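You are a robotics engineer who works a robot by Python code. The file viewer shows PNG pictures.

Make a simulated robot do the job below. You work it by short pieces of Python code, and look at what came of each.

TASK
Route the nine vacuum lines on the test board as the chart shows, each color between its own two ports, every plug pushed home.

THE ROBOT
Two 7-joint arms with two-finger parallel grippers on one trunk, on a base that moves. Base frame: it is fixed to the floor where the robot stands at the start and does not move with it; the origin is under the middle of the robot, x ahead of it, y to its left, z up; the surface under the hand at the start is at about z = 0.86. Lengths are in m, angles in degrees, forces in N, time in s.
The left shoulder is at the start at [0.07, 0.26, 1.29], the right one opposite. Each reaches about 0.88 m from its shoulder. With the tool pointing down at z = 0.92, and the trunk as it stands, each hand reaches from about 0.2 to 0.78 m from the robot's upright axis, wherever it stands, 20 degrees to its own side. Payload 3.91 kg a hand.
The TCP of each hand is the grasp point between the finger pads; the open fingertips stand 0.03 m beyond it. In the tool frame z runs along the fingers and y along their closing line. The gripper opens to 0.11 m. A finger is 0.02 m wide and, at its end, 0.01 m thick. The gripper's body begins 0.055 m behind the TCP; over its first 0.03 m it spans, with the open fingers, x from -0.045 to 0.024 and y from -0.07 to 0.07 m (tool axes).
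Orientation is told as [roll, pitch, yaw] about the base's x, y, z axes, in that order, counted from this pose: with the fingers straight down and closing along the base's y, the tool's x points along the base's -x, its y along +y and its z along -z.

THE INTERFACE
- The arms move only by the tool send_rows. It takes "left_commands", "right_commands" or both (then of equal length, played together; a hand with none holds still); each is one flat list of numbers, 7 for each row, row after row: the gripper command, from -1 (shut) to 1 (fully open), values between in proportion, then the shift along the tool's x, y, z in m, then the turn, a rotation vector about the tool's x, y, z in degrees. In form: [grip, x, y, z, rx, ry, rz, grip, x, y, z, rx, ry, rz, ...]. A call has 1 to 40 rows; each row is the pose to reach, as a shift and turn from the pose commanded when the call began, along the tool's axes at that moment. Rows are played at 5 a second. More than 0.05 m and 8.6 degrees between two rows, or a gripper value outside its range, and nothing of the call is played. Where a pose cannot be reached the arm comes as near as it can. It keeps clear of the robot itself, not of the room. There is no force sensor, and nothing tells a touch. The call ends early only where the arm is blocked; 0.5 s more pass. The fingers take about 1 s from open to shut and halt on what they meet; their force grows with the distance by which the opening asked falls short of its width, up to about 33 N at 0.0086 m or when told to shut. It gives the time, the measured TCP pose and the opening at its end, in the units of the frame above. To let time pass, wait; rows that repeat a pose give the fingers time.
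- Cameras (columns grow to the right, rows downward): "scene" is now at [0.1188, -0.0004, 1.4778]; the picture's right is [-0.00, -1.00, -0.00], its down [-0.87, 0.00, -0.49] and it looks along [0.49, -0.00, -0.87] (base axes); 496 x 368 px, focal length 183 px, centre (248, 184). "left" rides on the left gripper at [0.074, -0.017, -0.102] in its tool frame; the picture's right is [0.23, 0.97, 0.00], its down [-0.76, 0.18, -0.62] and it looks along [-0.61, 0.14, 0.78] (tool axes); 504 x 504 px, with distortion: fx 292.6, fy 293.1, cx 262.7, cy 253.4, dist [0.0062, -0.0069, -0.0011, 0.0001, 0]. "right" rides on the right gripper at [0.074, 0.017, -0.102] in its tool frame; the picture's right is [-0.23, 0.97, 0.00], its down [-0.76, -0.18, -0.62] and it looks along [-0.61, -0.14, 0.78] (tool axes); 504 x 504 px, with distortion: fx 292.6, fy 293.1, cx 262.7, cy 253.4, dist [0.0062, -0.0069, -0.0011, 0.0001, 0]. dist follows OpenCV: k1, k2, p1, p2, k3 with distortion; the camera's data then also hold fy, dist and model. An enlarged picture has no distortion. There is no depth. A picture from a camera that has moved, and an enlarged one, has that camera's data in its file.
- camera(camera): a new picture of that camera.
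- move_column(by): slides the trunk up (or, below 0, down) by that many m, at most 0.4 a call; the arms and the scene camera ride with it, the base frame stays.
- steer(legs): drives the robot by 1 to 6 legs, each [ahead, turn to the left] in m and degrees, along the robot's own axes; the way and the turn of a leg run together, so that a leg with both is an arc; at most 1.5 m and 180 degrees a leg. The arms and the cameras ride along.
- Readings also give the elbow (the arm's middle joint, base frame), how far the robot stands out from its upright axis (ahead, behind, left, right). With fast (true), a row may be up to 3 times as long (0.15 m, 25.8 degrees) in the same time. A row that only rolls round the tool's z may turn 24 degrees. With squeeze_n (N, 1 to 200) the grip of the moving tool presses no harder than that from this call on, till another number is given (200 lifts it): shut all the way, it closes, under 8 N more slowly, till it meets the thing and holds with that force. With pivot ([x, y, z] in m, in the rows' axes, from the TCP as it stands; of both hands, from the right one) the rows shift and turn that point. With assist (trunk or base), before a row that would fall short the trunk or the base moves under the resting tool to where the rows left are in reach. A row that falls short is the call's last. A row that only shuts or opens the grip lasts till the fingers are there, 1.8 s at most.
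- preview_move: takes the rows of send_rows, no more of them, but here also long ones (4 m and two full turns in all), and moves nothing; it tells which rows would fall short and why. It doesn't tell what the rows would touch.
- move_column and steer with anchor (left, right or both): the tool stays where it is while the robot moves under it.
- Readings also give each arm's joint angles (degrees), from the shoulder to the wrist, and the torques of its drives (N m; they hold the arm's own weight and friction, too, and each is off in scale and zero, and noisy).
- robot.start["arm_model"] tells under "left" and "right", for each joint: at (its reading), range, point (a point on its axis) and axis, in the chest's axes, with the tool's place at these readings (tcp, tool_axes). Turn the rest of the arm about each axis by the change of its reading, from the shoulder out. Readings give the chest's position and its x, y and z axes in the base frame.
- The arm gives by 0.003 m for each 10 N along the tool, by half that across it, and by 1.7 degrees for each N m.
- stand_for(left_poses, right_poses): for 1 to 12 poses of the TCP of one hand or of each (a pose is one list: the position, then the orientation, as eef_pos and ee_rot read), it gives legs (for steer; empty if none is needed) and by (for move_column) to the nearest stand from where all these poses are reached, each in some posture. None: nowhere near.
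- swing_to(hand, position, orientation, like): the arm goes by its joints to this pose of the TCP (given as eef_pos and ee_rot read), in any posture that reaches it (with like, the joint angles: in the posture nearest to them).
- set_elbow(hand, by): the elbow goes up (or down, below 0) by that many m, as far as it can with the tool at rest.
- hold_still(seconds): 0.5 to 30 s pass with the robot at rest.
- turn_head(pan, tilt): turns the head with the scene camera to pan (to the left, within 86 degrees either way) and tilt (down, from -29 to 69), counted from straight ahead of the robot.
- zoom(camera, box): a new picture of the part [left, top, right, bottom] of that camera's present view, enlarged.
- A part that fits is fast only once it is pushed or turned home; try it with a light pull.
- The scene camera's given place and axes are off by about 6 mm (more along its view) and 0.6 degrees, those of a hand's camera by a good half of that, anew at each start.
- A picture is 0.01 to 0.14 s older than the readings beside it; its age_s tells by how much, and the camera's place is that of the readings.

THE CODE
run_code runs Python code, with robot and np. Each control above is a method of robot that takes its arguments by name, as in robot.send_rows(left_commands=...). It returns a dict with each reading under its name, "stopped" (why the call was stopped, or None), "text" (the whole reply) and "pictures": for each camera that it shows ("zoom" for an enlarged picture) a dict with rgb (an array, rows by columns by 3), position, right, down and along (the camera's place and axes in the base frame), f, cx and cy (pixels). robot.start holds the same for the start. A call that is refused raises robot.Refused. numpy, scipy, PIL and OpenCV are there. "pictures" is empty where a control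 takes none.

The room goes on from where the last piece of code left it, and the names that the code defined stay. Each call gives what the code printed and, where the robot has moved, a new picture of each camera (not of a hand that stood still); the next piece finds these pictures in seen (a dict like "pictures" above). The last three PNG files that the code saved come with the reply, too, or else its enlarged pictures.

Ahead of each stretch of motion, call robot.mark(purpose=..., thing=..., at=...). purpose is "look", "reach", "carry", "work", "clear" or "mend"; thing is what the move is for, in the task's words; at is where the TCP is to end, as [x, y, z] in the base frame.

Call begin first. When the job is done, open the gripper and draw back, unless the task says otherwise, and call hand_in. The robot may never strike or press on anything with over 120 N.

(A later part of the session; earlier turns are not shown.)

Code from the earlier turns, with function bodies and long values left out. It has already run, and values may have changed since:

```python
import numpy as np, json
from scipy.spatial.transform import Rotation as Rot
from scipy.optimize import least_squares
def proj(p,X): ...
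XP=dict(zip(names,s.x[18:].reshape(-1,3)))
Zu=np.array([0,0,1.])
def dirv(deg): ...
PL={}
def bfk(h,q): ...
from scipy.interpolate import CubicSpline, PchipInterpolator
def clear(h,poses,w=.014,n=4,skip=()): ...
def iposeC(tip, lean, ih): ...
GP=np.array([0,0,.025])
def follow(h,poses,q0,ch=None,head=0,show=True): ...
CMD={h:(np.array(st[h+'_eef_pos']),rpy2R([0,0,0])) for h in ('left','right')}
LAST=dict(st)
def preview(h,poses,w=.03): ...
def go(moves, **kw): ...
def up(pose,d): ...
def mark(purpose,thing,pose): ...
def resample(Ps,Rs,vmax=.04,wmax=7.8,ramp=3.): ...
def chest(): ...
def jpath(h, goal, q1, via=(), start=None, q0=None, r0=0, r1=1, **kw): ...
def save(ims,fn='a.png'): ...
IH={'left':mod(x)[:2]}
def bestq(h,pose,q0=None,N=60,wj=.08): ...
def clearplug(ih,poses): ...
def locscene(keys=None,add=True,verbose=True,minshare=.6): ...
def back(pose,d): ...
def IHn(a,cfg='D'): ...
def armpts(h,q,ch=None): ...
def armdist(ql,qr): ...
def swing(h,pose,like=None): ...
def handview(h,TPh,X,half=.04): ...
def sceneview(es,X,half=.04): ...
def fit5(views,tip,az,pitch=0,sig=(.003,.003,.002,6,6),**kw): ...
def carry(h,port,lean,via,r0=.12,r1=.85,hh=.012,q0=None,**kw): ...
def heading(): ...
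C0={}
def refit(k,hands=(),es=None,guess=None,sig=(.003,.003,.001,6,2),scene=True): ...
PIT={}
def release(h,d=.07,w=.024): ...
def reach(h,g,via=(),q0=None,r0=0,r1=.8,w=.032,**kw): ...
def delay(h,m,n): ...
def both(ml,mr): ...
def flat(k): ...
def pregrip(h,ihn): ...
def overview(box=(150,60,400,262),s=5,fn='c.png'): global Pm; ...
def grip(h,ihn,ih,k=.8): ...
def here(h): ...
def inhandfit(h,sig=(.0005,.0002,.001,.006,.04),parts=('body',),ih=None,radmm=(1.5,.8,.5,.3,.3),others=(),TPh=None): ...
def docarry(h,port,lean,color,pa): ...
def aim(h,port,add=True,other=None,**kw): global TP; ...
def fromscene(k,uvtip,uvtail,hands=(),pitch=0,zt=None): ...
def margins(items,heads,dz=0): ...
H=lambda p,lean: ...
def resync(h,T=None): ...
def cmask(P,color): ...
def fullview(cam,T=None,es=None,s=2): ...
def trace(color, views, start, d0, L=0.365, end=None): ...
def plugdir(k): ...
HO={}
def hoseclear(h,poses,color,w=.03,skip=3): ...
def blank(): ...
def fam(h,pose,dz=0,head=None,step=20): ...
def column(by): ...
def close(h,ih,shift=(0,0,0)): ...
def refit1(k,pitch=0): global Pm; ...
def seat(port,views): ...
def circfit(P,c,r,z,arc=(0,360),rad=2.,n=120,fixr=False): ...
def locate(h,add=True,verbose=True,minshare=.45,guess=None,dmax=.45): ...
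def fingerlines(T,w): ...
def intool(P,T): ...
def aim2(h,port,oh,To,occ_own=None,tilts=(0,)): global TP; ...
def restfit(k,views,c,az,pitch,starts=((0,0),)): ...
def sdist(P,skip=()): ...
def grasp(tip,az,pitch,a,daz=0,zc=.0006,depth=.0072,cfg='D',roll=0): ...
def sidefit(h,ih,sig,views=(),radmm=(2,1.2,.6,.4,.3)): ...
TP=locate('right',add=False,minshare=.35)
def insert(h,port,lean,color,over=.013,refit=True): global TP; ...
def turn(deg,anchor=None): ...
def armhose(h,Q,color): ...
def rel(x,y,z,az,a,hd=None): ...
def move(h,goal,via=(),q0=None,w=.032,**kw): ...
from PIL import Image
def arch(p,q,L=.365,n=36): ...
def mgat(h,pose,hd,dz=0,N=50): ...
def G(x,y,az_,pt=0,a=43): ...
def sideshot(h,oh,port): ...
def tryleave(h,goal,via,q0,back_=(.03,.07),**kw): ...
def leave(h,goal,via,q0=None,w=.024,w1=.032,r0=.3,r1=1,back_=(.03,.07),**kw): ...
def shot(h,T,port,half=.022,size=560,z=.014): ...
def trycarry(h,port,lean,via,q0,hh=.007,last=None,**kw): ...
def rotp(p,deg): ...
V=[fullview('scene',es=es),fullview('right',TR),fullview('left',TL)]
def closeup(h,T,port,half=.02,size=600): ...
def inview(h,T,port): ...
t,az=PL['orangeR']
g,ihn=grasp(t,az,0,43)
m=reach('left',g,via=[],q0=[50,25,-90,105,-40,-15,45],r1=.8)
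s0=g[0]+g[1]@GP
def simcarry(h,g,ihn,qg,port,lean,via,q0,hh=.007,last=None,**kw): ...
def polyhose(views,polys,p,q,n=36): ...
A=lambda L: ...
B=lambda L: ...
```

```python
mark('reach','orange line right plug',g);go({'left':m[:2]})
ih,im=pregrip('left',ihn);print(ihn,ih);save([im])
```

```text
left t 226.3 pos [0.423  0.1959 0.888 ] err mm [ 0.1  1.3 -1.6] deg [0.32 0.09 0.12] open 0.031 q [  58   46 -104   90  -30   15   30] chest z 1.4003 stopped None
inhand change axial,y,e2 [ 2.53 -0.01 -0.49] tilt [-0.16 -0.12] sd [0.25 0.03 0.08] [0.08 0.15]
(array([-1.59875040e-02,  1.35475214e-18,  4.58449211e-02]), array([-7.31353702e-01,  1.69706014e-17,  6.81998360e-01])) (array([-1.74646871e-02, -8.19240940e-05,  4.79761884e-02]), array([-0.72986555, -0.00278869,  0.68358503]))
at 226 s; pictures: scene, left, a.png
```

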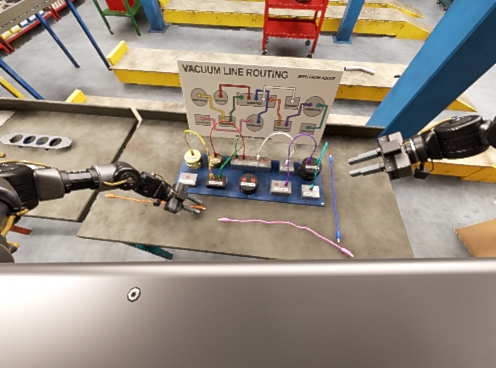

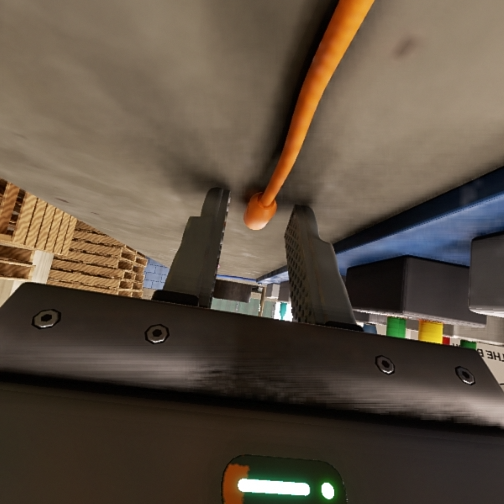

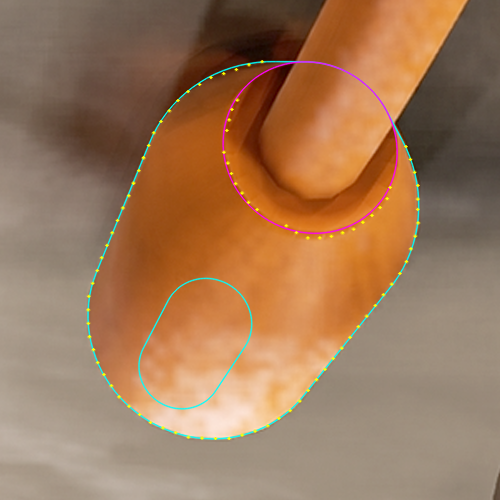

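```python
im=grip('left',ihn,ih,k=.5);save([im]);print(IH['left'])
s0=here('left');print(s0)
pa,Q,info=trycarry('left','m5',169,[s0+[-.003,-.01,.05],[.40,.06,.97],[.45,-.06,1.0],[.55,-.105,.995]],[60,0,-90,75,-40,-60,-40],r0=.25,r1=.88)
tx=preview('left',pa+[up(pa[-1],-.032)],0);print(info,tx,clear('left',pa[2:]),clear('left',[up(pa[-1],-.019)]),clearplug(IH['left'],pa),min(armdist(q,np.array(LAST['right_joint angles'])) for q in Q))
```

```text
shift mm [-0.2 -1.2 -0.2]
left t 227.1 pos [0.4235 0.1957 0.8888] err mm [ 0.9  2.4 -0.6] deg [ 0.22  0.11 -0.08] open 0.0121 q [  58   46 -104   90  -30   15   30] chest z 1.4003 stopped None
inhand change axial,y,e2 [ 0.07 -0.04 -0.16] tilt [0.09 0.11] sd [0.24 0.04 0.07] [0.13 0.12]
(array([-1.69129528e-02, -1.92110758e-07,  4.73741790e-02]), array([-0.73119049,  0.00149943,  0.68217169]))
[0.41958669 0.17655367 0.87108144]
(24, 16, 21, 13, 0.0) every row is in reach finger-plug_m4 10mm@21, finger-man 24mm@21, finger-table 55mm@0, body-res 58mm@21 finger-man 5mm@0, finger-plug_m4 10mm@0, body-res 39mm@0, body-purge 49mm@0 [5, 24, 53, 73, 85, 93, 93, 86, 80, 76, 73, 72, 70, 69, 66, 62, 60, 60, 63, 53, 36, 22, 13, 6] 0.15297837566350642
at 227 s; pictures: scene, left, a.png
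```

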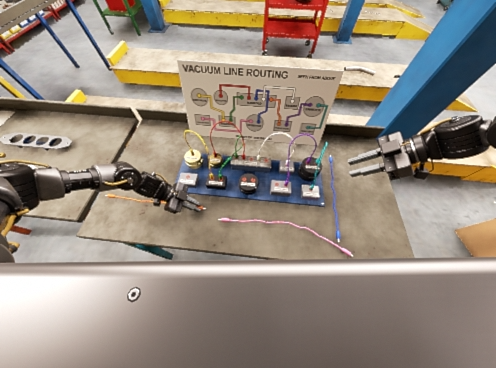

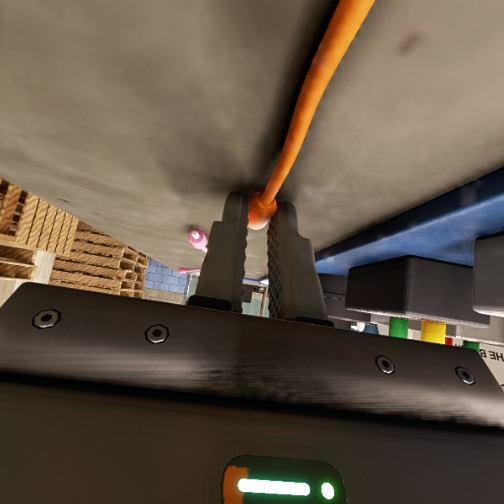

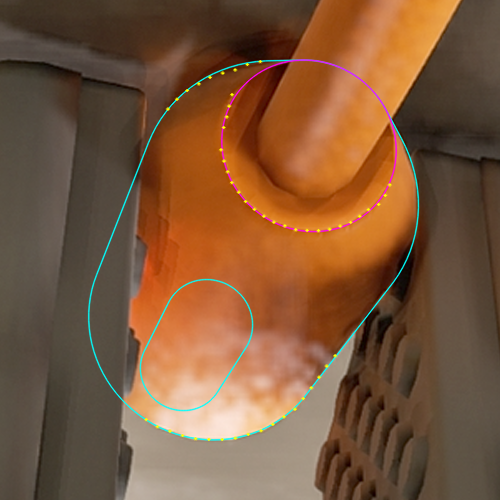

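```python
assert tx.startswith('every')
docarry('left','m5',169,'orange',pa)
aim('left','m5',other='right')
```

```text
left t 233.1 pos [ 0.5937 -0.1122  0.967 ] err mm [ 1.   1.2 -1. ] deg [ 0.27  0.03 -0.15] open 0.0121 q [  74  -12 -119   68  -42  -50  -27] chest z 1.4005 stopped None
locate left true-cmd mm [-0.96  1.75 -2.28] deg [ 0.27  0.01 -0.09] m2(0.53,0.1) m3(1.00,0.3) m4(0.65,0.1) sen(0.67,1.2)
inhand change axial,y,e2 [ 0.01 -0.02  0.06] tilt [0.15 0.66] sd [0.14 0.03 0.05] [0.11 0.11]
tip-port mm [-1.36  1.95  4.68] axis tilt deg [-0.69  0.25]
at 233 s; pictures: scene, left, a.png
```

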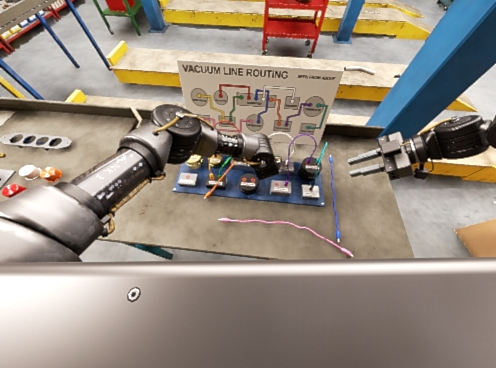

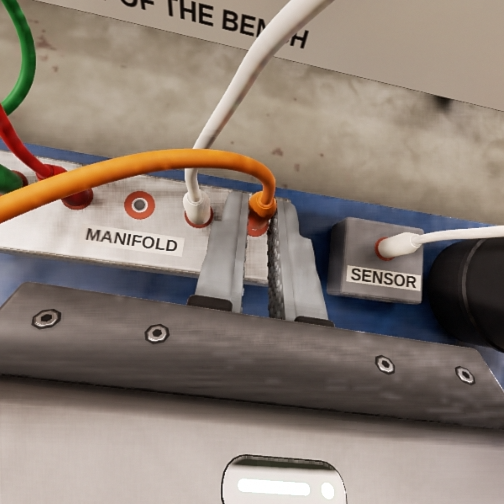

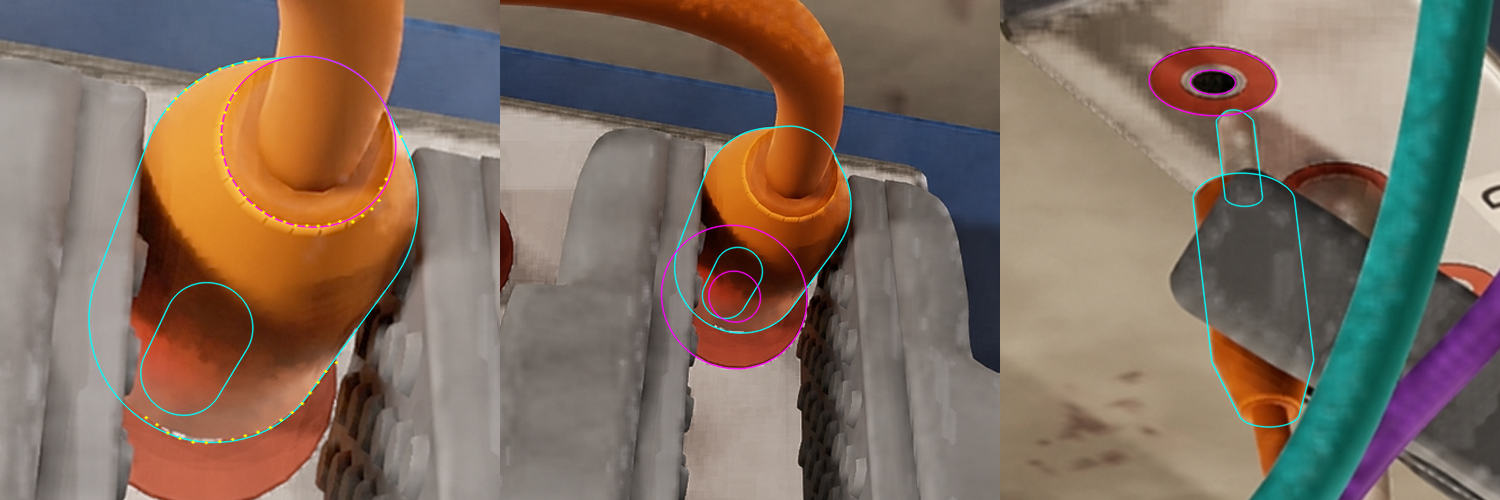

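```python
print(preview('left',[up(CMD['left'],-.015),up(CMD['left'],-.033)],0))
ok=insert('left','m5',169,'orange',over=.015);print(ok)
TR=locate('right',add=False,verbose=False,dmax=.75)
save([closeup('right',TR,'m5',size=500)]);overview((80,90,390,266),4)
```

```text
every row is in reach
left t 234.8 pos [ 0.5931 -0.1142  0.9481] err mm [-0.4  1.  12.3] deg [-0.   -1.52  0.22] open 0.0121 q [  70  -12 -119   64  -35  -52  -33] chest z 1.3997 stopped None
tip-port mm [  0.33  -0.03 -12.38] axis tilt deg [ 1.53 -0.12]
force [-4.3  7.6 45.1]
left t 235.7 pos [ 0.5943 -0.114   0.9483] err mm [ 0.8  1.2 -5.7] deg [ 0.59  0.71 -0.24] open 0.0121 q [  71  -11 -118   65  -38  -51  -33] chest z 1.3995 stopped None
locate left true-cmd mm [-0.38  1.54 -5.3 ] deg [ 0.08 -0.    0.03] m2(0.47,0.2) m3(1.00,0.1) m4(0.64,0.1) sen(0.67,0.3)
inhand change axial,y,e2 [ 0.04  0.08 -0.07] tilt [ 0.08 -0.26] sd [0.15 0.03 0.05] [0.1 0.1]
tip-port mm [  0.2   -0.1  -12.36] axis tilt deg [-0.45  0.27]
force [-1.1  0.6 -6.8]
True
at 236 s; pictures: scene, left, a.png, c.png
```

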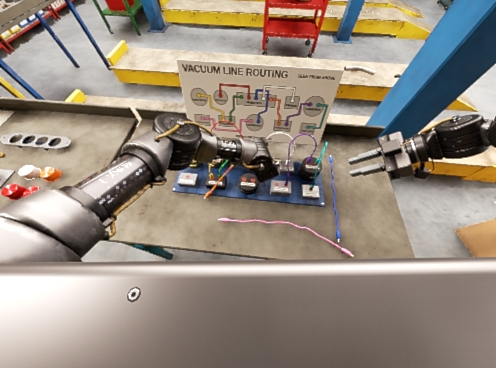

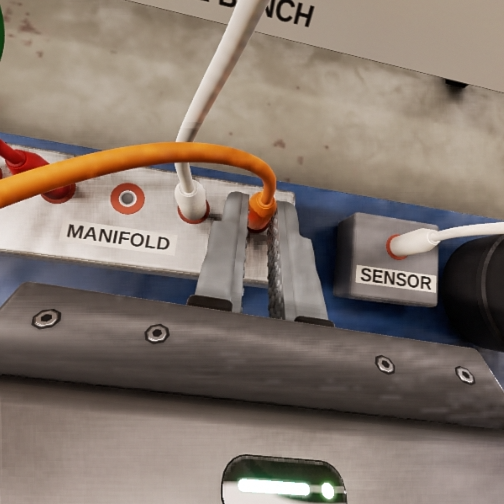

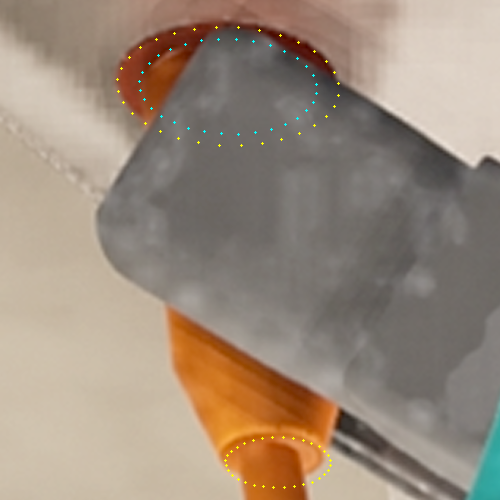

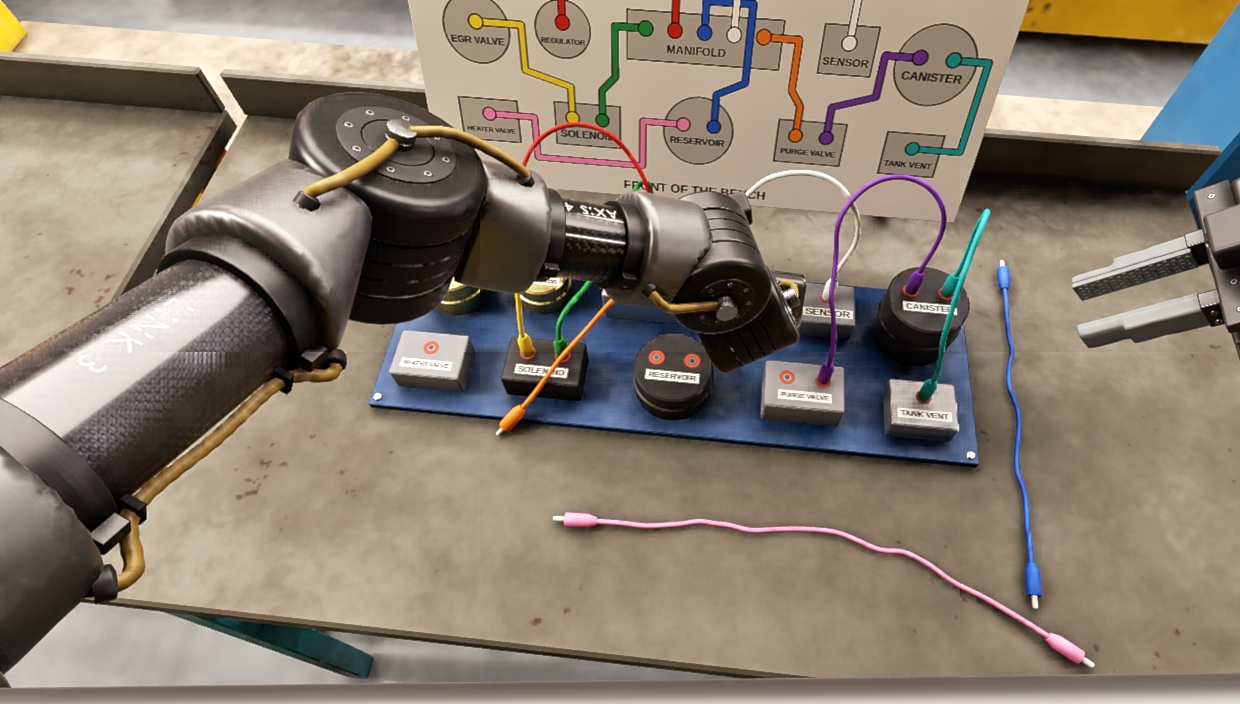

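```python
ims=fromscene('orangeL',(498,434),(523,407),hands=[('right',TR)],pitch=-20);save(ims)
t,az=PL['orangeL'];pt=PIT['orangeL'];d=dirv(az)*np.cos(np.radians(pt))+Zu*np.sin(np.radians(pt))
es=locscene(add=False,verbose=False)
V=[fullview('scene',es=es),fullview('right',TR),fullview('left',TP)]
Image.fromarray(V[1]['rgb'][100:560,250:750]).resize((1000,920),Image.BICUBIC).save('b.png')
for a in (15,20,25):
    g,ihn=grasp(t,az,pt,a);q,mg=bestq('right',g,q0=[60,0,-100,65,-50,0,25]);print(a,None if q is None else q.round(),round(mg),clear('right',[g],.032),{c:hoseclear('right',[g],c,.032) for c in ('green','yellow')})
```

```text
plug tip [0.4642 0.1609 0.8613] mid z-ZP mm 8.3 az 119.4 pitch -35.4 sd [0.07 0.16 0.11] [0.5 0.2]
15 None -1 finger-sol -2mm@0, finger-board 2mm@0, body-plug_s1 10mm@0, finger-table 11mm@0 {'green': {'finger': 60, 'body': 41, 'cam': 39, 'wrist': 46}, 'yellow': {'finger': 33, 'body': 3, 'cam': 66, 'wrist': 14}}
20 [  67.  -23. -114.   36.  -54.   16.   33.] 0 finger-sol -3mm@0, finger-board 2mm@0, body-plug_s1 6mm@0, finger-table 11mm@0 {'green': {'finger': 55, 'body': 32, 'cam': 38, 'wrist': 37}, 'yellow': {'finger': 31, 'body': 0, 'cam': 71, 'wrist': 13}}
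25 [  67.  -21. -113.   36.  -51.   20.   32.] 2 finger-sol -4mm@0, finger-board 1mm@0, body-plug_s1 1mm@0, finger-table 10mm@0 {'green': {'finger': 50, 'body': 22, 'cam': 39, 'wrist': 27}, 'yellow': {'finger': 31, 'body': 2, 'cam': 77, 'wrist': 10}}
at 236 s; pictures: a.png, b.png
```

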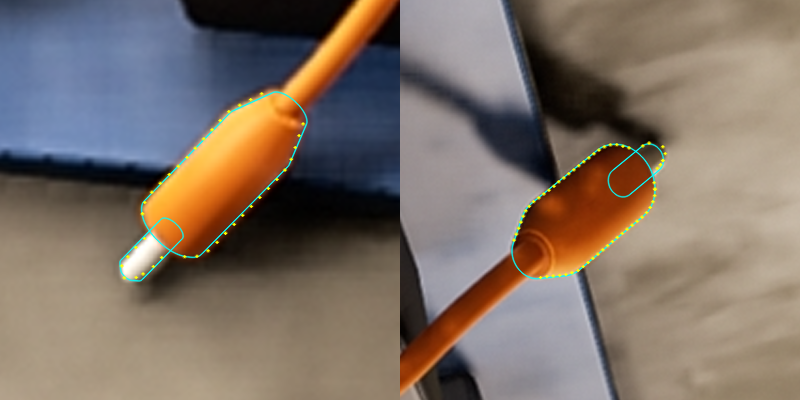

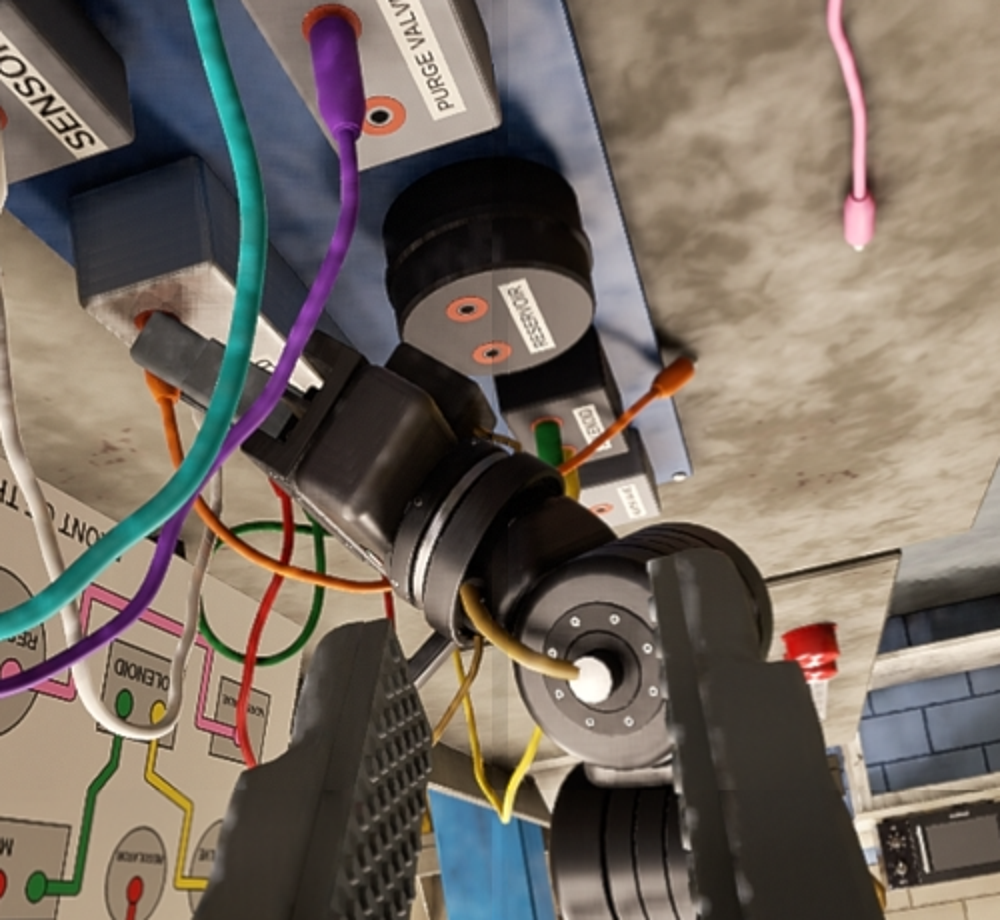

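```python
HO['orange']=trace('orange',[V[1],V[2],V[0]],XP['m5']+[0,0,.034],Zu,end=t-.046*d);print(HO['orange'][::3].round(3))
for p in ((.40,.33,1.17,268,42),):
 pk=rel(*p);print(pk[0].round(3))
 for bk,via in (((.03,.07,.11),[[.47,-.03,1.10]]),((.03,.07),[[.49,-.05,1.09]]),((.03,.07),[[.47,-.04,1.08]])):
  for r0,r1 in ((.08,.8),(.15,.8),(.2,.9)):
    r=tryleave('left',pk,via,[80,65,-90,120,-55,20,55],back_=bk,r0=r0,r1=r1);print(bk,via,r0,r1,r[:5],{c:min(hoseclear('left',r[5][2:],c,.022).values()) for c in ('white','purple','red','yellow','green')},hoseclear('left',r[5][3:],'orange',.022))
```

```text
trace orange cost 490.7
[[ 0.615 -0.118  0.95 ]
 [ 0.615 -0.114  0.98 ]
 [ 0.609 -0.096  1.001]
 [ 0.603 -0.067  1.007]
 [ 0.603 -0.038  1.002]
 [ 0.607 -0.008  0.997]
 [ 0.611  0.02   0.988]
 [ 0.613  0.047  0.977]
 [ 0.593  0.065  0.964]
 [ 0.57   0.077  0.949]
 [ 0.545  0.088  0.938]
 [ 0.518  0.092  0.925]
 [ 0.498  0.106  0.908]]
[0.412 0.315 1.17 ]
(0.03, 0.07, 0.11) [[0.47, -0.03, 1.1]] 0.08 0.8 (25, 8, 6, 11, np.float64(0.0)) {'white': 30, 'purple': 38, 'red': 82, 'yellow': 139, 'green': 117} {'finger': 38, 'body': 78, 'cam': 116, 'wrist': 137}
(0.03, 0.07, 0.11) [[0.47, -0.03, 1.1]] 0.15 0.8 (26, 2, 5, 13, np.float64(0.0)) {'white': 36, 'purple': 45, 'red': 85, 'yellow': 140, 'green': 121} {'finger': 40, 'body': 90, 'cam': 130, 'wrist': 151}
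(0.03, 0.07, 0.11) [[0.47, -0.03, 1.1]] 0.2 0.9 (25, 0, 4, 22, np.float64(0.0)) {'white': 37, 'purple': 46, 'red': 86, 'yellow': 141, 'green': 121} {'finger': 44, 'body': 101, 'cam': 143, 'wrist': 162}
(0.03, 0.07) [[0.49, -0.05, 1.09]] 0.08 0.8 (25, 7, 6, 12, np.float64(0.0)) {'white': 29, 'purple': 35, 'red': 81, 'yellow': 135, 'green': 116} {'finger': 37, 'body': 73, 'cam': 112, 'wrist': 133}
(0.03, 0.07) [[0.49, -0.05, 1.09]] 0.15 0.8 (26, 2, 5, 15, np.float64(0.0)) {'white': 35, 'purple': 43, 'red': 85, 'yellow': 135, 'green': 120} {'finger': 38, 'body': 86, 'cam': 127, 'wrist': 147}
(0.03, 0.07) [[0.49, -0.05, 1.09]] 0.2 0.9 (25, 1, 4, 19, np.float64(0.0)) {'white': 37, 'purple': 45, 'red': 86, 'yellow': 137, 'green': 122} {'finger': 40, 'body': 100, 'cam': 143, 'wrist': 161}
(0.03, 0.07) [[0.47, -0.04, 1.08]] 0.08 0.8 (25, 7, 6, 13, np.float64(0.0)) {'white': 28, 'purple': 35, 'red': 81, 'yellow': 137, 'green': 116} {'finger': 37, 'body': 73, 'cam': 112, 'wrist': 132}
(0.03, 0.07) [[0.47, -0.04, 1.08]] 0.15 0.8 (25, 2, 5, 16, np.float64(0.0)) {'white': 36, 'purple': 44, 'red': 85, 'yellow': 141, 'green': 121} {'finger': 39, 'body': 88, 'cam': 128, 'wrist': 149}
(0.03, 0.07) [[0.47, -0.04, 1.08]] 0.2 0.9 (24, 1, 4, 23, np.float64(0.0)) {'white': 38, 'purple': 47, 'red': 86, 'yellow': 143, 'green': 122} {'finger': 43, 'body': 103, 'cam': 144, 'wrist': 164}
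at 236 s; pictures: none, as the robot has not moved
```

```python
pk=rel(.41,.38,1.16,268,42)
for bk,via in (((.03,.05),[[.52,-.045,1.06]]),((.03,.05),[[.51,-.03,1.07]])):
  for r0,r1 in ((.05,.65),(.07,.7)):
    r=tryleave('left',pk,via,[80,65,-90,120,-55,20,55],back_=bk,r0=r0,r1=r1);print(bk,via,r0,r1,r[:5],{c:min(hoseclear('left',r[5][1:],c,.022).values()) for c in ('white','purple','red','yellow','green')},hoseclear('left',r[5][3:],'orange',.022),clear('left',r[5][:4],.021,n=2))
ml=leave('left',pk,[[.51,-.04,1.065]],q0=[80,65,-90,120,-55,20,55],back_=(.03,.05),r0=.06,r1=.68,w=.021)
```

```text
(0.03, 0.05) [[0.52, -0.045, 1.06]] 0.05 0.65 (27, 5, 6, 12, np.float64(0.0)) {'white': 15, 'purple': 22, 'red': 77, 'yellow': 91, 'green': 112} {'finger': 29, 'body': 63, 'cam': 102, 'wrist': 122} finger-plug_m5 2mm@0, finger-plug_m4 8mm@0
(0.03, 0.05) [[0.52, -0.045, 1.06]] 0.07 0.7 (27, 4, 6, 12, np.float64(0.0)) {'white': 16, 'purple': 23, 'red': 78, 'yellow': 99, 'green': 112} {'finger': 31, 'body': 67, 'cam': 107, 'wrist': 126} finger-plug_m5 2mm@0, finger-plug_m4 8mm@0
(0.03, 0.05) [[0.51, -0.03, 1.07]] 0.05 0.65 (27, 5, 6, 12, np.float64(0.0)) {'white': 15, 'purple': 22, 'red': 77, 'yellow': 96, 'green': 112} {'finger': 29, 'body': 62, 'cam': 102, 'wrist': 121} finger-plug_m5 2mm@0, finger-plug_m4 8mm@0
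(0.03, 0.05) [[0.51, -0.03, 1.07]] 0.07 0.7 (26, 2, 5, 14, np.float64(0.0)) {'white': 16, 'purple': 23, 'red': 78, 'yellow': 102, 'green': 113} {'finger': 33, 'body': 72, 'cam': 111, 'wrist': 131} finger-plug_m5 2mm@0, finger-plug_m4 8mm@0
leave left 29 margin 29 [ 104.   78. -113.  111.  -55.   34.   38.] every row is in reach
  follow left: n 29, max err 0.5734, min margin 0@7, max step 64, end [ 110   11  116  144  -84 -115 -134] elbow [0.43 0.35 1.51]
  finger-plug_m4 21mm@0, finger-plug_m5 24mm@0, finger-man 32mm@0, finger-res 57mm@1
at 236 s; pictures: scene
```

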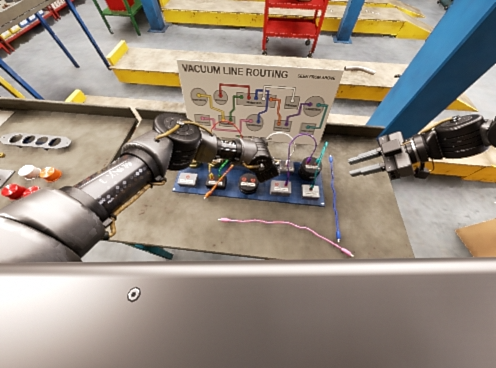

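```python
def jleave(h,goal,q0,b=.05,lift=0.,w=.021,w1=.032,side=(0,0,0),show=True):
    n0=up(C0[h],-.0125);zz=n0[1][:,2];ch,Rb=chest();q1,mg=bestq(h,goal,q0=q0)
    qa=follow(h,[n0],LAST[h+'_joint angles'],ch,heading(),show=False)[0][0]
    qb=follow(h,[(n0[0]-zz*b*k,n0[1]) for k in (.33,.66,1)],qa,ch,heading(),show=False)[-1][0]
    S=np.linspace(0,1,801);s0=.16
    e=np.clip((S-s0*.55)/(1-s0*.55),0,1);e=np.where(e<.15,e**2/.3,e-.075)/.925
    r=np.clip(S/s0,0,1);r=1-(1-r)**1.5
    q=qa+(qb-qa)*r[:,None]+(np.array(q1)-qb)*e[:,None]
    P,Rs,_,_=bfk(h,q);P=P@Rb.T+ch;Rs=Rb@Rs
    P=P+(n0[0]-P[0])*(1-e[:,None])+(goal[0]-P[-1])*e[:,None]+np.sin(np.pi*e)[:,None]**2*(np.array(side)+[0,0,lift])
    a=Rot.from_matrix(Rs[0].T@n0[1]).as_rotvec();c=Rot.from_matrix(Rs[-1].T@goal[1]).as_rotvec()
    Rs=Rs@Rot.from_rotvec((1-e)[:,None]*a+e[:,None]*c).as_matrix()
    pa=resample(P,Rs);o=follow(h,pa,LAST[h+'_joint angles'],ch,heading(),show=show)
    W=[0.,w]+list(np.interp(np.arange(len(pa)),[5,max(6,len(pa)*.6)],[w,w1]));pa=[n0,n0]+pa
    if show: print('jleave',len(pa),preview(h,pa),clear(h,pa[4:],w))
    return pa,W,[o[0][0]]*2+[x[0] for x in o]
ml=jleave('left',pk,[80,65,-90,120,-55,20,55],b=.06)
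for p,q in zip(ml[0],ml[2]): print((p[0]+p[1]@GP).round(3),q.round(),{c:min(hoseclear('left',[p],c,.022).values()) for c in ('white','purple','red','yellow','orange')})
```

```text
  follow left: n 23, max err 0.0000, min margin 13@0, max step 8, end [ 88  79 -93 111 -61  33  37] elbow [0.2  0.62 1.39]
jleave 25 every row is in reach finger-plug_m1 16mm@3, finger-plug_m2 17mm@3, finger-plug_m4 28mm@1, finger-plug_reg 31mm@6
[ 0.612 -0.119  0.934] [  69.  -10. -114.   68.  -39.  -54.  -34.] {'white': 12, 'purple': 21, 'red': 68, 'yellow': 162, 'orange': 18}
[ 0.612 -0.119  0.934] [  69.  -10. -114.   68.  -39.  -54.  -34.] {'white': 12, 'purple': 21, 'red': 68, 'yellow': 162, 'orange': 18}
[ 0.606 -0.118  0.936] [  69.  -10. -114.   68.  -39.  -54.  -34.] {'white': 14, 'purple': 21, 'red': 74, 'yellow': 163, 'orange': 24}
[ 0.589 -0.115  0.945] [  68.   -8. -110.   72.  -43.  -59.  -33.] {'white': 19, 'purple': 22, 'red': 80, 'yellow': 164, 'orange': 30}
[ 0.573 -0.105  0.969] [  68.   -5. -104.   80.  -52.  -64.  -29.] {'white': 33, 'purple': 45, 'red': 79, 'yellow': 158, 'orange': 32}
[ 0.585 -0.071  0.967] [  68.    0. -101.   83.  -52.  -61.  -29.] {'white': 25, 'purple': 70, 'red': 44, 'yellow': 122, 'orange': 22}
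[ 0.597 -0.036  0.963] [ 68.   5. -98.  84. -52. -57. -28.] {'white': 28, 'purple': 101, 'red': 18, 'yellow': 84, 'orange': 15}
[ 0.606 -0.001  0.962] [ 67.  10. -95.  86. -54. -53. -27.] {'white': 60, 'purple': 134, 'red': 11, 'yellow': 47, 'orange': 6}
[0.612 0.035 0.963] [ 67.  15. -92.  87. -56. -49. -24.] {'white': 94, 'purple': 170, 'red': 32, 'yellow': 11, 'orange': -2}
[0.615 0.07  0.966] [ 68.  19. -90.  88. -58. -44. -21.] {'white': 128, 'purple': 205, 'red': 41, 'yellow': -1, 'orange': -1}
[0.615 0.104 0.972] [ 69.  24. -89.  90. -60. -39. -16.] {'white': 159, 'purple': 239, 'red': 32, 'yellow': -1, 'orange': 22}
[0.612 0.137 0.979] [ 71.  28. -89.  91. -62. -33. -12.] {'white': 192, 'purple': 273, 'red': 26, 'yellow': 0, 'orange': 51}
[0.605 0.168 0.988] [ 73.  33. -90.  93. -62. -27.  -7.] {'white': 226, 'purple': 307, 'red': 46, 'yellow': 0, 'orange': 81}
[0.596 0.196 0.998] [ 75.  37. -91.  95. -63. -21.  -2.] {'white': 257, 'purple': 340, 'red': 75, 'yellow': 5, 'orange': 109}
[0.585 0.222 1.01 ] [ 77.  41. -91.  96. -63. -15.   2.] {'white': 286, 'purple': 372, 'red': 102, 'yellow': 26, 'orange': 136}
[0.571 0.247 1.022] [ 79.  46. -92.  98. -63.  -9.   7.] {'white': 314, 'purple': 404, 'red': 130, 'yellow': 56, 'orange': 162}
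[0.555 0.268 1.036] [ 80.  50. -93. 100. -63.  -4.  11.] {'white': 340, 'purple': 433, 'red': 157, 'yellow': 85, 'orange': 187}
[0.538 0.287 1.051] [ 82.  55. -94. 102. -62.   2.  15.] {'white': 365, 'purple': 453, 'red': 183, 'yellow': 109, 'orange': 211}
[0.519 0.303 1.066] [ 84.  59. -94. 103. -62.   8.  19.] {'white': 389, 'purple': 472, 'red': 209, 'yellow': 132, 'orange': 235}
[0.5   0.317 1.081] [ 85.  63. -95. 105. -62.  13.  23.] {'white': 411, 'purple': 489, 'red': 234, 'yellow': 155, 'orange': 257}
[0.478 0.328 1.098] [ 86.  68. -95. 107. -62.  19.  27.] {'white': 433, 'purple': 506, 'red': 259, 'yellow': 179, 'orange': 280}
[0.457 0.337 1.115] [ 87.  72. -94. 108. -62.  25.  31.] {'white': 454, 'purple': 522, 'red': 284, 'yellow': 204, 'orange': 301}
[0.438 0.344 1.13 ] [ 88.  76. -94. 110. -62.  29.  34.] {'white': 471, 'purple': 534, 'red': 305, 'yellow': 225, 'orange': 318}
[0.427 0.347 1.138] [ 88.  78. -93. 111. -61.  32.  36.] {'white': 481, 'purple': 542, 'red': 317, 'yellow': 237, 'orange': 328}
[0.423 0.348 1.141] [ 88.  79. -93. 111. -61.  33.  37.] {'white': 484, 'purple': 544, 'red': 321, 'yellow': 242, 'orange': 332}
at 236 s; pictures: scene
```

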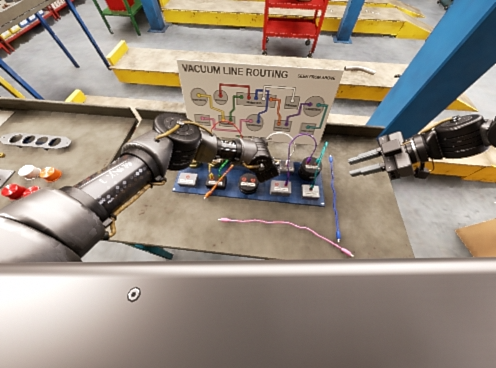

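```python
pk=rel(.41,.37,1.16,268,42)
for via in ([[.48,-.03,1.10]],[[.49,-.01,1.11]],[[.50,-.03,1.10],[.46,.14,1.14]]):
  for bk in ((.03,.07,.11),(.03,.07,.10)):
    for r0,r1 in ((.06,.7),(.06,.6)):
        r=tryleave('left',pk,via,[80,65,-90,120,-55,20,55],back_=bk,r0=r0,r1=r1);print(bk,via,r0,r1,r[:5],{c:min(hoseclear('left',r[5][1:],c,.022).values()) for c in ('white','purple','red','yellow','orange')})
```

```text
(0.03, 0.07, 0.11) [[0.48, -0.03, 1.1]] 0.06 0.7 (27, 5, 6, 12, np.float64(0.0)) {'white': 16, 'purple': 23, 'red': 78, 'yellow': 121, 'orange': 24}
(0.03, 0.07, 0.11) [[0.48, -0.03, 1.1]] 0.06 0.6 (28, 5, 6, 11, np.float64(0.0)) {'white': 16, 'purple': 23, 'red': 78, 'yellow': 116, 'orange': 24}
(0.03, 0.07, 0.1) [[0.48, -0.03, 1.1]] 0.06 0.7 (27, 4, 6, 12, np.float64(0.0)) {'white': 16, 'purple': 23, 'red': 78, 'yellow': 123, 'orange': 24}
(0.03, 0.07, 0.1) [[0.48, -0.03, 1.1]] 0.06 0.6 (28, 7, 6, 10, np.float64(0.0)) {'white': 16, 'purple': 23, 'red': 78, 'yellow': 117, 'orange': 24}
(0.03, 0.07, 0.11) [[0.49, -0.01, 1.11]] 0.06 0.7 (27, 4, 5, 12, np.float64(0.0)) {'white': 16, 'purple': 23, 'red': 78, 'yellow': 113, 'orange': 24}
(0.03, 0.07, 0.11) [[0.49, -0.01, 1.11]] 0.06 0.6 (28, 5, 6, 11, np.float64(0.0)) {'white': 16, 'purple': 23, 'red': 78, 'yellow': 109, 'orange': 24}
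(0.03, 0.07, 0.1) [[0.49, -0.01, 1.11]] 0.06 0.7 (27, 6, 6, 11, np.float64(0.0)) {'white': 16, 'purple': 23, 'red': 78, 'yellow': 114, 'orange': 24}
(0.03, 0.07, 0.1) [[0.49, -0.01, 1.11]] 0.06 0.6 (28, 7, 6, 10, np.float64(0.0)) {'white': 15, 'purple': 23, 'red': 78, 'yellow': 110, 'orange': 24}
(0.03, 0.07, 0.11) [[0.5, -0.03, 1.1], [0.46, 0.14, 1.14]] 0.06 0.7 (26, 3, 5, 13, np.float64(0.0)) {'white': 16, 'purple': 23, 'red': 78, 'yellow': 113, 'orange': 24}
(0.03, 0.07, 0.11) [[0.5, -0.03, 1.1], [0.46, 0.14, 1.14]] 0.06 0.6 (27, 3, 5, 13, np.float64(0.0)) {'white': 17, 'purple': 24, 'red': 78, 'yellow': 112, 'orange': 24}
(0.03, 0.07, 0.1) [[0.5, -0.03, 1.1], [0.46, 0.14, 1.14]] 0.06 0.7 (26, 4, 6, 12, np.float64(0.0)) {'white': 16, 'purple': 23, 'red': 78, 'yellow': 113, 'orange': 24}
(0.03, 0.07, 0.1) [[0.5, -0.03, 1.1], [0.46, 0.14, 1.14]] 0.06 0.6 (27, 6, 6, 11, np.float64(0.0)) {'white': 16, 'purple': 23, 'red': 78, 'yellow': 112, 'orange': 24}
at 236 s; pictures: none, as the robot has not moved
```

```python
ml=leave('left',pk,[[.48,-.025,1.10]],q0=[80,65,-90,120,-55,20,55],back_=(.03,.07,.10),r0=.07,r1=.62,w=.021)
assert preview('left',ml[0]).startswith('every')
mark('clear','orange line plug in manifold',pk);go({'left':ml[:2]})
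TL=locate('left',add=False,dmax=.75);TR=locate('right',add=False,dmax=.75,verbose=False)
overview((80,90,390,266),4)
```

```text
leave left 30 margin 29 [ 100.   78. -108.  113.  -55.   33.   40.] every row is in reach
  follow left: n 30, max err 0.5634, min margin 0@10, max step 81, end [ 109   11  118  144  -84 -115 -133] elbow [0.44 0.34 1.51]
  finger-plug_m4 26mm@0, finger-plug_m5 29mm@0, finger-man 36mm@0, finger-res 57mm@1
left t 242.3 pos [0.4246 0.3553 1.1609] err mm [1.  0.9 0.9] deg [ 0.29 -0.17  0.08] open 0.032 q [ 69  77 -70 111 -68  30  37] chest z 1.402 stopped None
locate left true-cmd mm [0.4  1.32 0.44] deg [ 0.23 -0.23 -0.02] egr(0.68,1.0) reg(0.69,0.5) m1(0.68,0.4) m2(0.60,0.1) m4(0.69,0.2) m5(0.65,0.1) sen(0.71,0.1) heat(1.00,0.1) s1(0.69,0.4) s2(0.68,0.3) r1(1.00,0.1) r2(1.00,0.4) p1(1.00,0.4) p2(0.69,0.0)
at 242 s; pictures: scene, left, c.png
```

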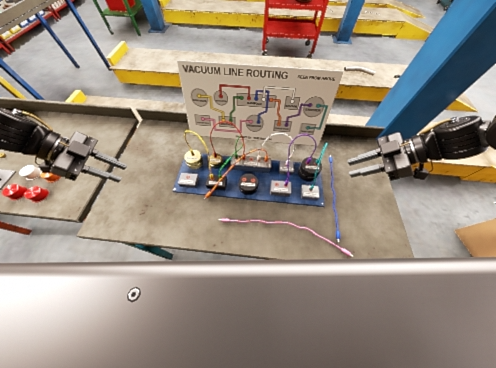

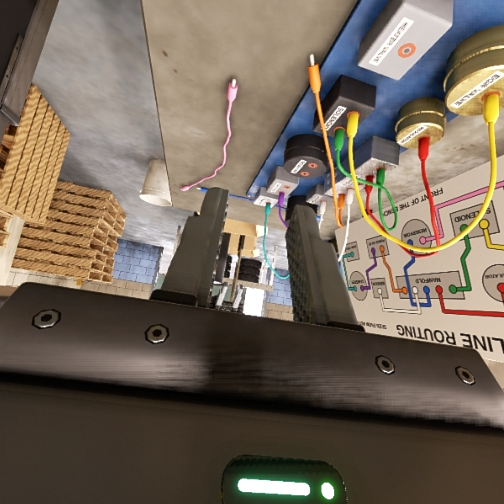

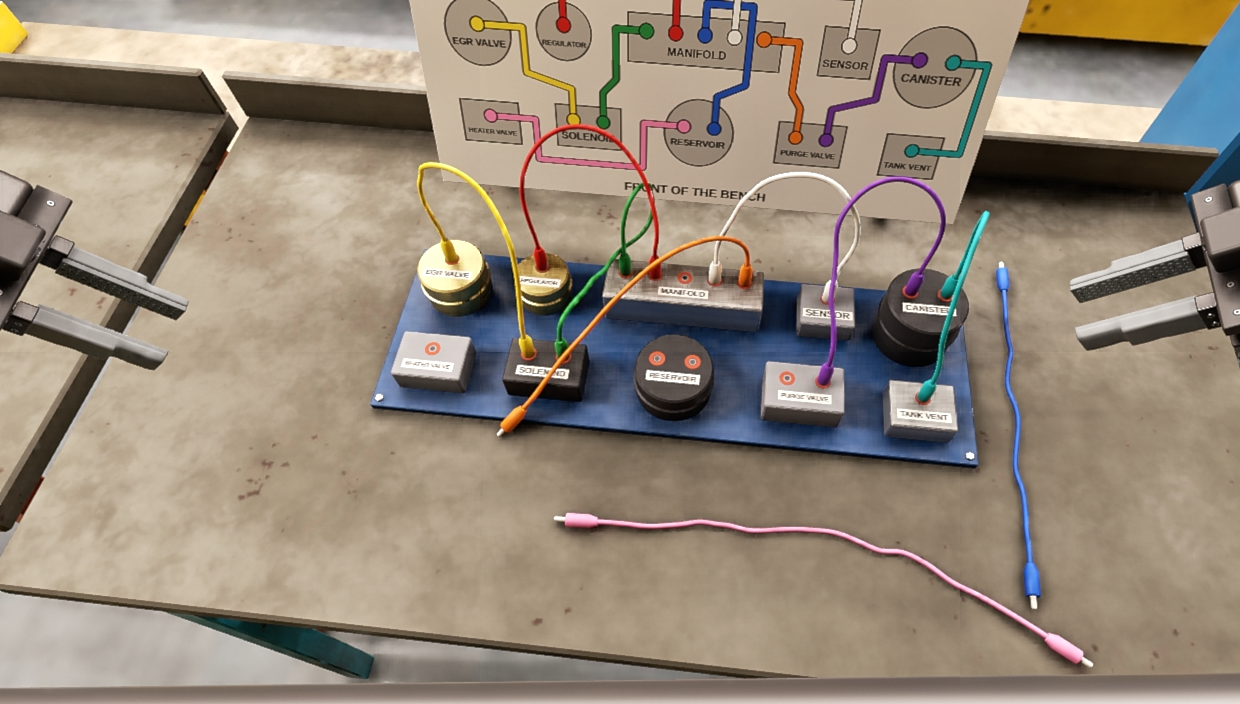

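```python
ims=fromscene('orangeL',(499,435),(523,408),hands=[('right',TR),('left',TL)],pitch=-33);save(ims)
t,az=PL['orangeL'];pt=PIT['orangeL'];d=dirv(az)*np.cos(np.radians(pt))+Zu*np.sin(np.radians(pt))
es=locscene(add=False,verbose=False)
V=[fullview('scene',es=es),fullview('right',TR),fullview('left',TL)]
HO['orange']=trace('orange',V,t-.046*d,-d,end=XP['m5']+[0,0,.034]);print(HO['orange'][::3].round(3))
for a in (8,13):
 for roll in (0,15,30,45,-15):
    g,ihn=grasp(t,az,pt,a,roll=roll);q,mg=bestq('right',g,q0=[60,0,-100,65,-50,0,25],N=30)
    print(a,roll,(g[0]-.25*g[1][:,2]).round(2),None if q is None else q.round(),round(mg),clear('right',[g],.026),{c:min(hoseclear('right',[g],c,.026).values()) for c in ('green','yellow')},hoseclear('right',[g],'orange',.026)['cam'])
```

```text
plug tip [0.4636 0.1605 0.8616] mid z-ZP mm 8.3 az 121.4 pitch -35.0 sd [0.02 0.04 0.04] [0.1 0.3]
trace orange cost 68.4
[[ 0.483  0.128  0.888]
 [ 0.498  0.11   0.906]
 [ 0.512  0.09   0.924]
 [ 0.525  0.07   0.941]
 [ 0.54   0.049  0.956]
 [ 0.552  0.03   0.975]
 [ 0.565  0.008  0.991]
 [ 0.577 -0.016  1.005]
 [ 0.592 -0.041  1.009]
 [ 0.604 -0.068  1.006]
 [ 0.613 -0.095  0.996]
 [ 0.616 -0.114  0.975]
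 [ 0.614 -0.118  0.945]]
8 0 [0.49 0.11 1.15] None -1 finger-sol 1mm@0, finger-board 4mm@0, finger-table 13mm@0, body-plug_s1 18mm@0 {'green': 38, 'yellow': 17} 31
8 15 [0.54 0.14 1.15] None -1 finger-sol -5mm@0, finger-board -1mm@0, body-plug_s1 7mm@0, finger-table 8mm@0 {'green': 32, 'yellow': 3} 29
8 30 [0.59 0.15 1.13] None -1 finger-sol -9mm@0, finger-board -5mm@0, body-plug_s1 -1mm@0, finger-table 4mm@0 {'green': 24, 'yellow': 3} 27
8 45 [0.63 0.16 1.1 ] None -1 finger-sol -13mm@0, finger-board -9mm@0, body-plug_s1 -6mm@0, finger-table 0mm@0 {'green': 17, 'yellow': 4} 25
8 -15 [0.45 0.08 1.15] [ 61. -17. -95.  51. -59. -22.  17.] 6 finger-board 6mm@0, finger-sol 7mm@0, finger-table 8mm@0, body-plug_s1 30mm@0 {'green': 45, 'yellow': 26} 33
13 0 [0.51 0.09 1.15] None -1 finger-sol 0mm@0, finger-board 3mm@0, finger-table 12mm@0, body-plug_s1 12mm@0 {'green': 37, 'yellow': 8} 21
13 15 [0.55 0.11 1.14] None -1 finger-sol -6mm@0, finger-board -2mm@0, body-plug_s1 1mm@0, finger-table 7mm@0 {'green': 30, 'yellow': 0} 19
13 30 [0.59 0.13 1.13] None -1 finger-sol -10mm@0, finger-board -6mm@0, body-plug_s1 -4mm@0, finger-table 3mm@0 {'green': 24, 'yellow': 1} 17
13 45 [0.64 0.13 1.1 ] None -1 finger-sol -15mm@0, finger-board -9mm@0, body-plug_s1 -5mm@0, finger-table 0mm@0 {'green': 16, 'yellow': 1} 15
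13 -15 [0.47 0.06 1.14] [ 62. -15. -98.  52. -56. -14.  17.] 8 finger-board 6mm@0, finger-sol 6mm@0, finger-table 7mm@0, body-plug_s1 24mm@0 {'green': 42, 'yellow': 19} 22
at 242 s; pictures: a.png
```

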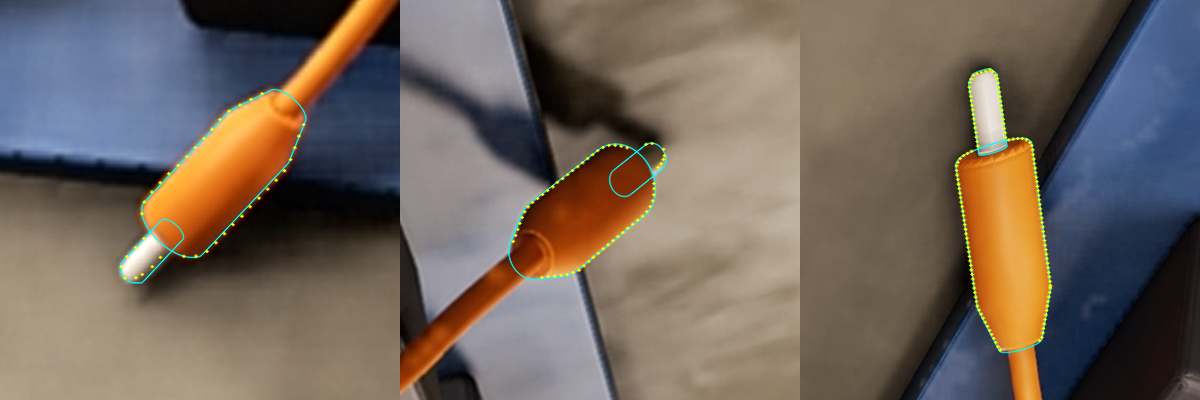

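```python
for a in (8,11,14):
 for roll in (-22,-28,-34,-40):
    g,ihn=grasp(t,az,pt,a,roll=roll);q,mg=bestq('right',g,q0=[60,0,-100,65,-50,0,25],N=30)
    print(a,roll,(g[0]-.25*g[1][:,2]).round(2),None if q is None else q.round(),round(mg),clear('right',[g],.026,n=3),clear('right',[g],.03,n=1),{c:min(hoseclear('right',[g],c,.026).values()) for c in ('green','yellow')},hoseclear('right',[g],'orange',.026)['cam'])
g,ihn=grasp(t,az,pt,11,roll=-28)
for lean in (150,160,171,180):
    ip=iposeC(XP['p1']-[0,0,.012],lean,ihn);q,mg=bestq('right',ip,q0=[58,20,-90,100,-35,-72,-45])
    print(lean,q.round(),round(mg),clear('right',[ip],.022,n=3),{c:min(hoseclear('right',[ip],c,.022).values()) for c in ('purple','teal')})
```

```text
8 -22 [0.43 0.06 1.14] [  62.  -13. -101.   60.  -52.  -23.   17.] 10 finger-table 6mm@0, finger-board 6mm@0, finger-sol 10mm@0 finger-table 5mm@0 {'green': 47, 'yellow': 32} 34
8 -28 [0.42 0.05 1.13] [ 57.  -9. -94.  65. -50. -31.   6.] 14 finger-table 4mm@0, finger-board 5mm@0, finger-sol 13mm@0 finger-table 4mm@0 {'green': 50, 'yellow': 37} 34
8 -34 [0.41 0.03 1.12] [ 55.  -6. -94.  70. -44. -34.  -1.] 17 finger-table 3mm@0, finger-board 4mm@0, finger-sol 14mm@0 finger-table 2mm@0 {'green': 52, 'yellow': 42} 35
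8 -40 [0.4  0.02 1.11] [ 56.  -3. -99.  74. -36. -33.  -5.] 20 finger-table 2mm@0, finger-board 2mm@0, finger-sol 16mm@0 finger-table 1mm@0 {'green': 54, 'yellow': 48} 35
11 -22 [0.44 0.05 1.14] [ 61. -12. -98.  60. -52. -21.  14.] 11 finger-table 5mm@0, finger-board 7mm@0, finger-sol 9mm@0 finger-table 5mm@0 {'green': 45, 'yellow': 28} 27
11 -28 [0.43 0.04 1.13] [ 57.  -8. -94.  65. -49. -27.   5.] 15 finger-table 4mm@0, finger-board 5mm@0, finger-sol 12mm@0 finger-table 3mm@0 {'green': 47, 'yellow': 33} 28
11 -34 [0.42 0.03 1.12] [ 58.  -5. -97.  69. -42. -28.   2.] 18 finger-table 3mm@0, finger-board 4mm@0, finger-sol 14mm@0 finger-table 2mm@0 {'green': 49, 'yellow': 38} 28
11 -40 [0.41 0.01 1.11] [  57.   -3. -100.   73.  -35.  -28.   -4.] 20 finger-table 1mm@0, finger-board 3mm@0, finger-sol 16mm@0 finger-table 0mm@0 {'green': 50, 'yellow': 44} 28
14 -22 [0.45 0.05 1.14] [ 60. -11. -95.  59. -52. -19.  10.] 12 finger-table 5mm@0, finger-board 7mm@0, finger-sol 9mm@0 finger-table 4mm@0 {'green': 43, 'yellow': 23} 21
14 -28 [0.44 0.03 1.13] [ 58.  -7. -94.  64. -48. -23.   4.] 16 finger-table 3mm@0, finger-board 6mm@0, finger-sol 11mm@0 finger-table 3mm@0 {'green': 45, 'yellow': 29} 21
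14 -34 [0.43 0.02 1.12] [ 58.  -5. -98.  68. -41. -23.   1.] 18 finger-table 2mm@0, finger-board 4mm@0, finger-sol 14mm@0 finger-table 1mm@0 {'green': 46, 'yellow': 34} 22
14 -40 [0.42 0.   1.11] [ 54.  -2. -94.  71. -38. -26.  -9.] 21 finger-table 1mm@0, finger-board 3mm@0, finger-sol 16mm@0 finger-table -0mm@0 {'green': 47, 'yellow': 40} 22
150 [  36.   19.  -77.  102.  -23. -101.  -59.] 14 finger-purge 3mm@0, finger-plug_p2 9mm@0, finger-board 40mm@0 {'purple': 38, 'teal': 104}
160 [ 38.  23. -79. 105. -31. -94. -55.] 21 finger-purge 3mm@0, finger-plug_p2 9mm@0, finger-board 40mm@0 {'purple': 35, 'teal': 92}
171 [ 47.  26. -90. 108. -40. -85. -45.] 30 finger-purge 3mm@0, finger-plug_p2 8mm@0, finger-board 40mm@0 {'purple': 31, 'teal': 80}
180 [  64.   25. -114.  110.  -34.  -76.  -36.] 33 finger-purge 3mm@0, finger-plug_p2 5mm@0, finger-board 40mm@0 {'purple': 27, 'teal': 70}
at 242 s; pictures: none, as the robot has not moved
```

```python
g,ihn=grasp(t,az,pt,9,roll=-28)
q1,mg=bestq('right',g,q0=[57,-9,-94,65,-50,-30,6]);f=g[0]+g[1]@GP;zz=g[1][:,2]
pr=jpath('right',g,q1,via=[[.40,-.10,1.07],f-.09*zz,f-.04*zz],r0=0,r1=.78,vmax=.037)
o=follow('right',pr,LAST['right_joint angles'],chest()[0],heading());Qr=[x[0] for x in o]
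print(len(pr),preview('right',pr),clear('right',pr[:-2],.028),{c:min(hoseclear('right',pr,c,.028).values()) for c in ('purple','teal','orange','green','yellow')},min(armhose('right',Qr,c) for c in ('purple','teal')),min(armdist(np.array(LAST['left_joint angles']),q) for q in Qr))
for vi,via in enumerate(([[.45,.06,.96],[.45,-.06,.99]],[[.44,.06,.96],[.43,-.06,.99]])):
  for r0,r1 in ((.1,.8),(.2,.9)):
    pa,Q,info=simcarry('right',g,ihn,Qr[-1],'p1',171,[f-.04*zz+[0,-.004,0]]+via,[47,26,-90,108,-40,-85,-45],r0=r0,r1=r1)
    tl=np.array([p+R@(ihn[0]-.044*ihn[1]) for p,R in pa])
    print(vi,r0,r1,info,Q[-1].round(),{c:min(hoseclear('right',pa,c,.014).values()) for c in ('white','purple','green','yellow')},armhose('right',Q,'teal'),clearplug(ihn,pa),np.linalg.norm(tl-XP['m5']-[0,0,.034],axis=1).max().round(3))
```

```text
follow right: n 20, max err 0.0000, min margin 14@5, max step 8, end [ 59  -9 -97  65 -48 -28   9] elbow [ 0.38 -0.19  1.21]
20 every row is in reach finger-sol 15mm@17, finger-board 21mm@17, finger-table 25mm@17, finger-plug_s1 44mm@17 {'purple': 132, 'teal': 80, 'orange': 27, 'green': 49, 'yellow': 35} 138 0.1830331368013537
0 0.1 0.8 (14, 0, 10, 12, 0.0011) [  81.   -8. -144.  107.  -78.  -59.   52.] {'white': 108, 'purple': 16, 'green': 52, 'yellow': 36} 125 [5, 21, 33, 48, 54, 57, 48, 46, 50, 55, 48, 26, 13, 6] 0.286
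0 0.2 0.9 (14, 0, 11, 11, 0.0) [  80.   -5. -141.  107.  -81.  -61.   51.] {'white': 108, 'purple': 16, 'green': 52, 'yellow': 36} 124 [5, 21, 33, 51, 58, 54, 49, 49, 51, 56, 47, 26, 13, 6] 0.286
1 0.1 0.8 (15, 0, 9, 13, 0.0105) [  81.   -8. -144.  107.  -78.  -59.   52.] {'white': 108, 'purple': 16, 'green': 52, 'yellow': 36} 125 [5, 19, 32, 50, 60, 67, 59, 55, 56, 60, 56, 47, 25, 13, 6] 0.286
1 0.2 0.9 (15, 1, 12, 12, 0.0) [  80.   -6. -141.  107.  -80.  -61.   51.] {'white': 108, 'purple': 16, 'green': 52, 'yellow': 36} 122 [5, 19, 32, 52, 64, 65, 59, 58, 59, 61, 54, 45, 25, 13, 6] 0.286
at 242 s; pictures: scene
```

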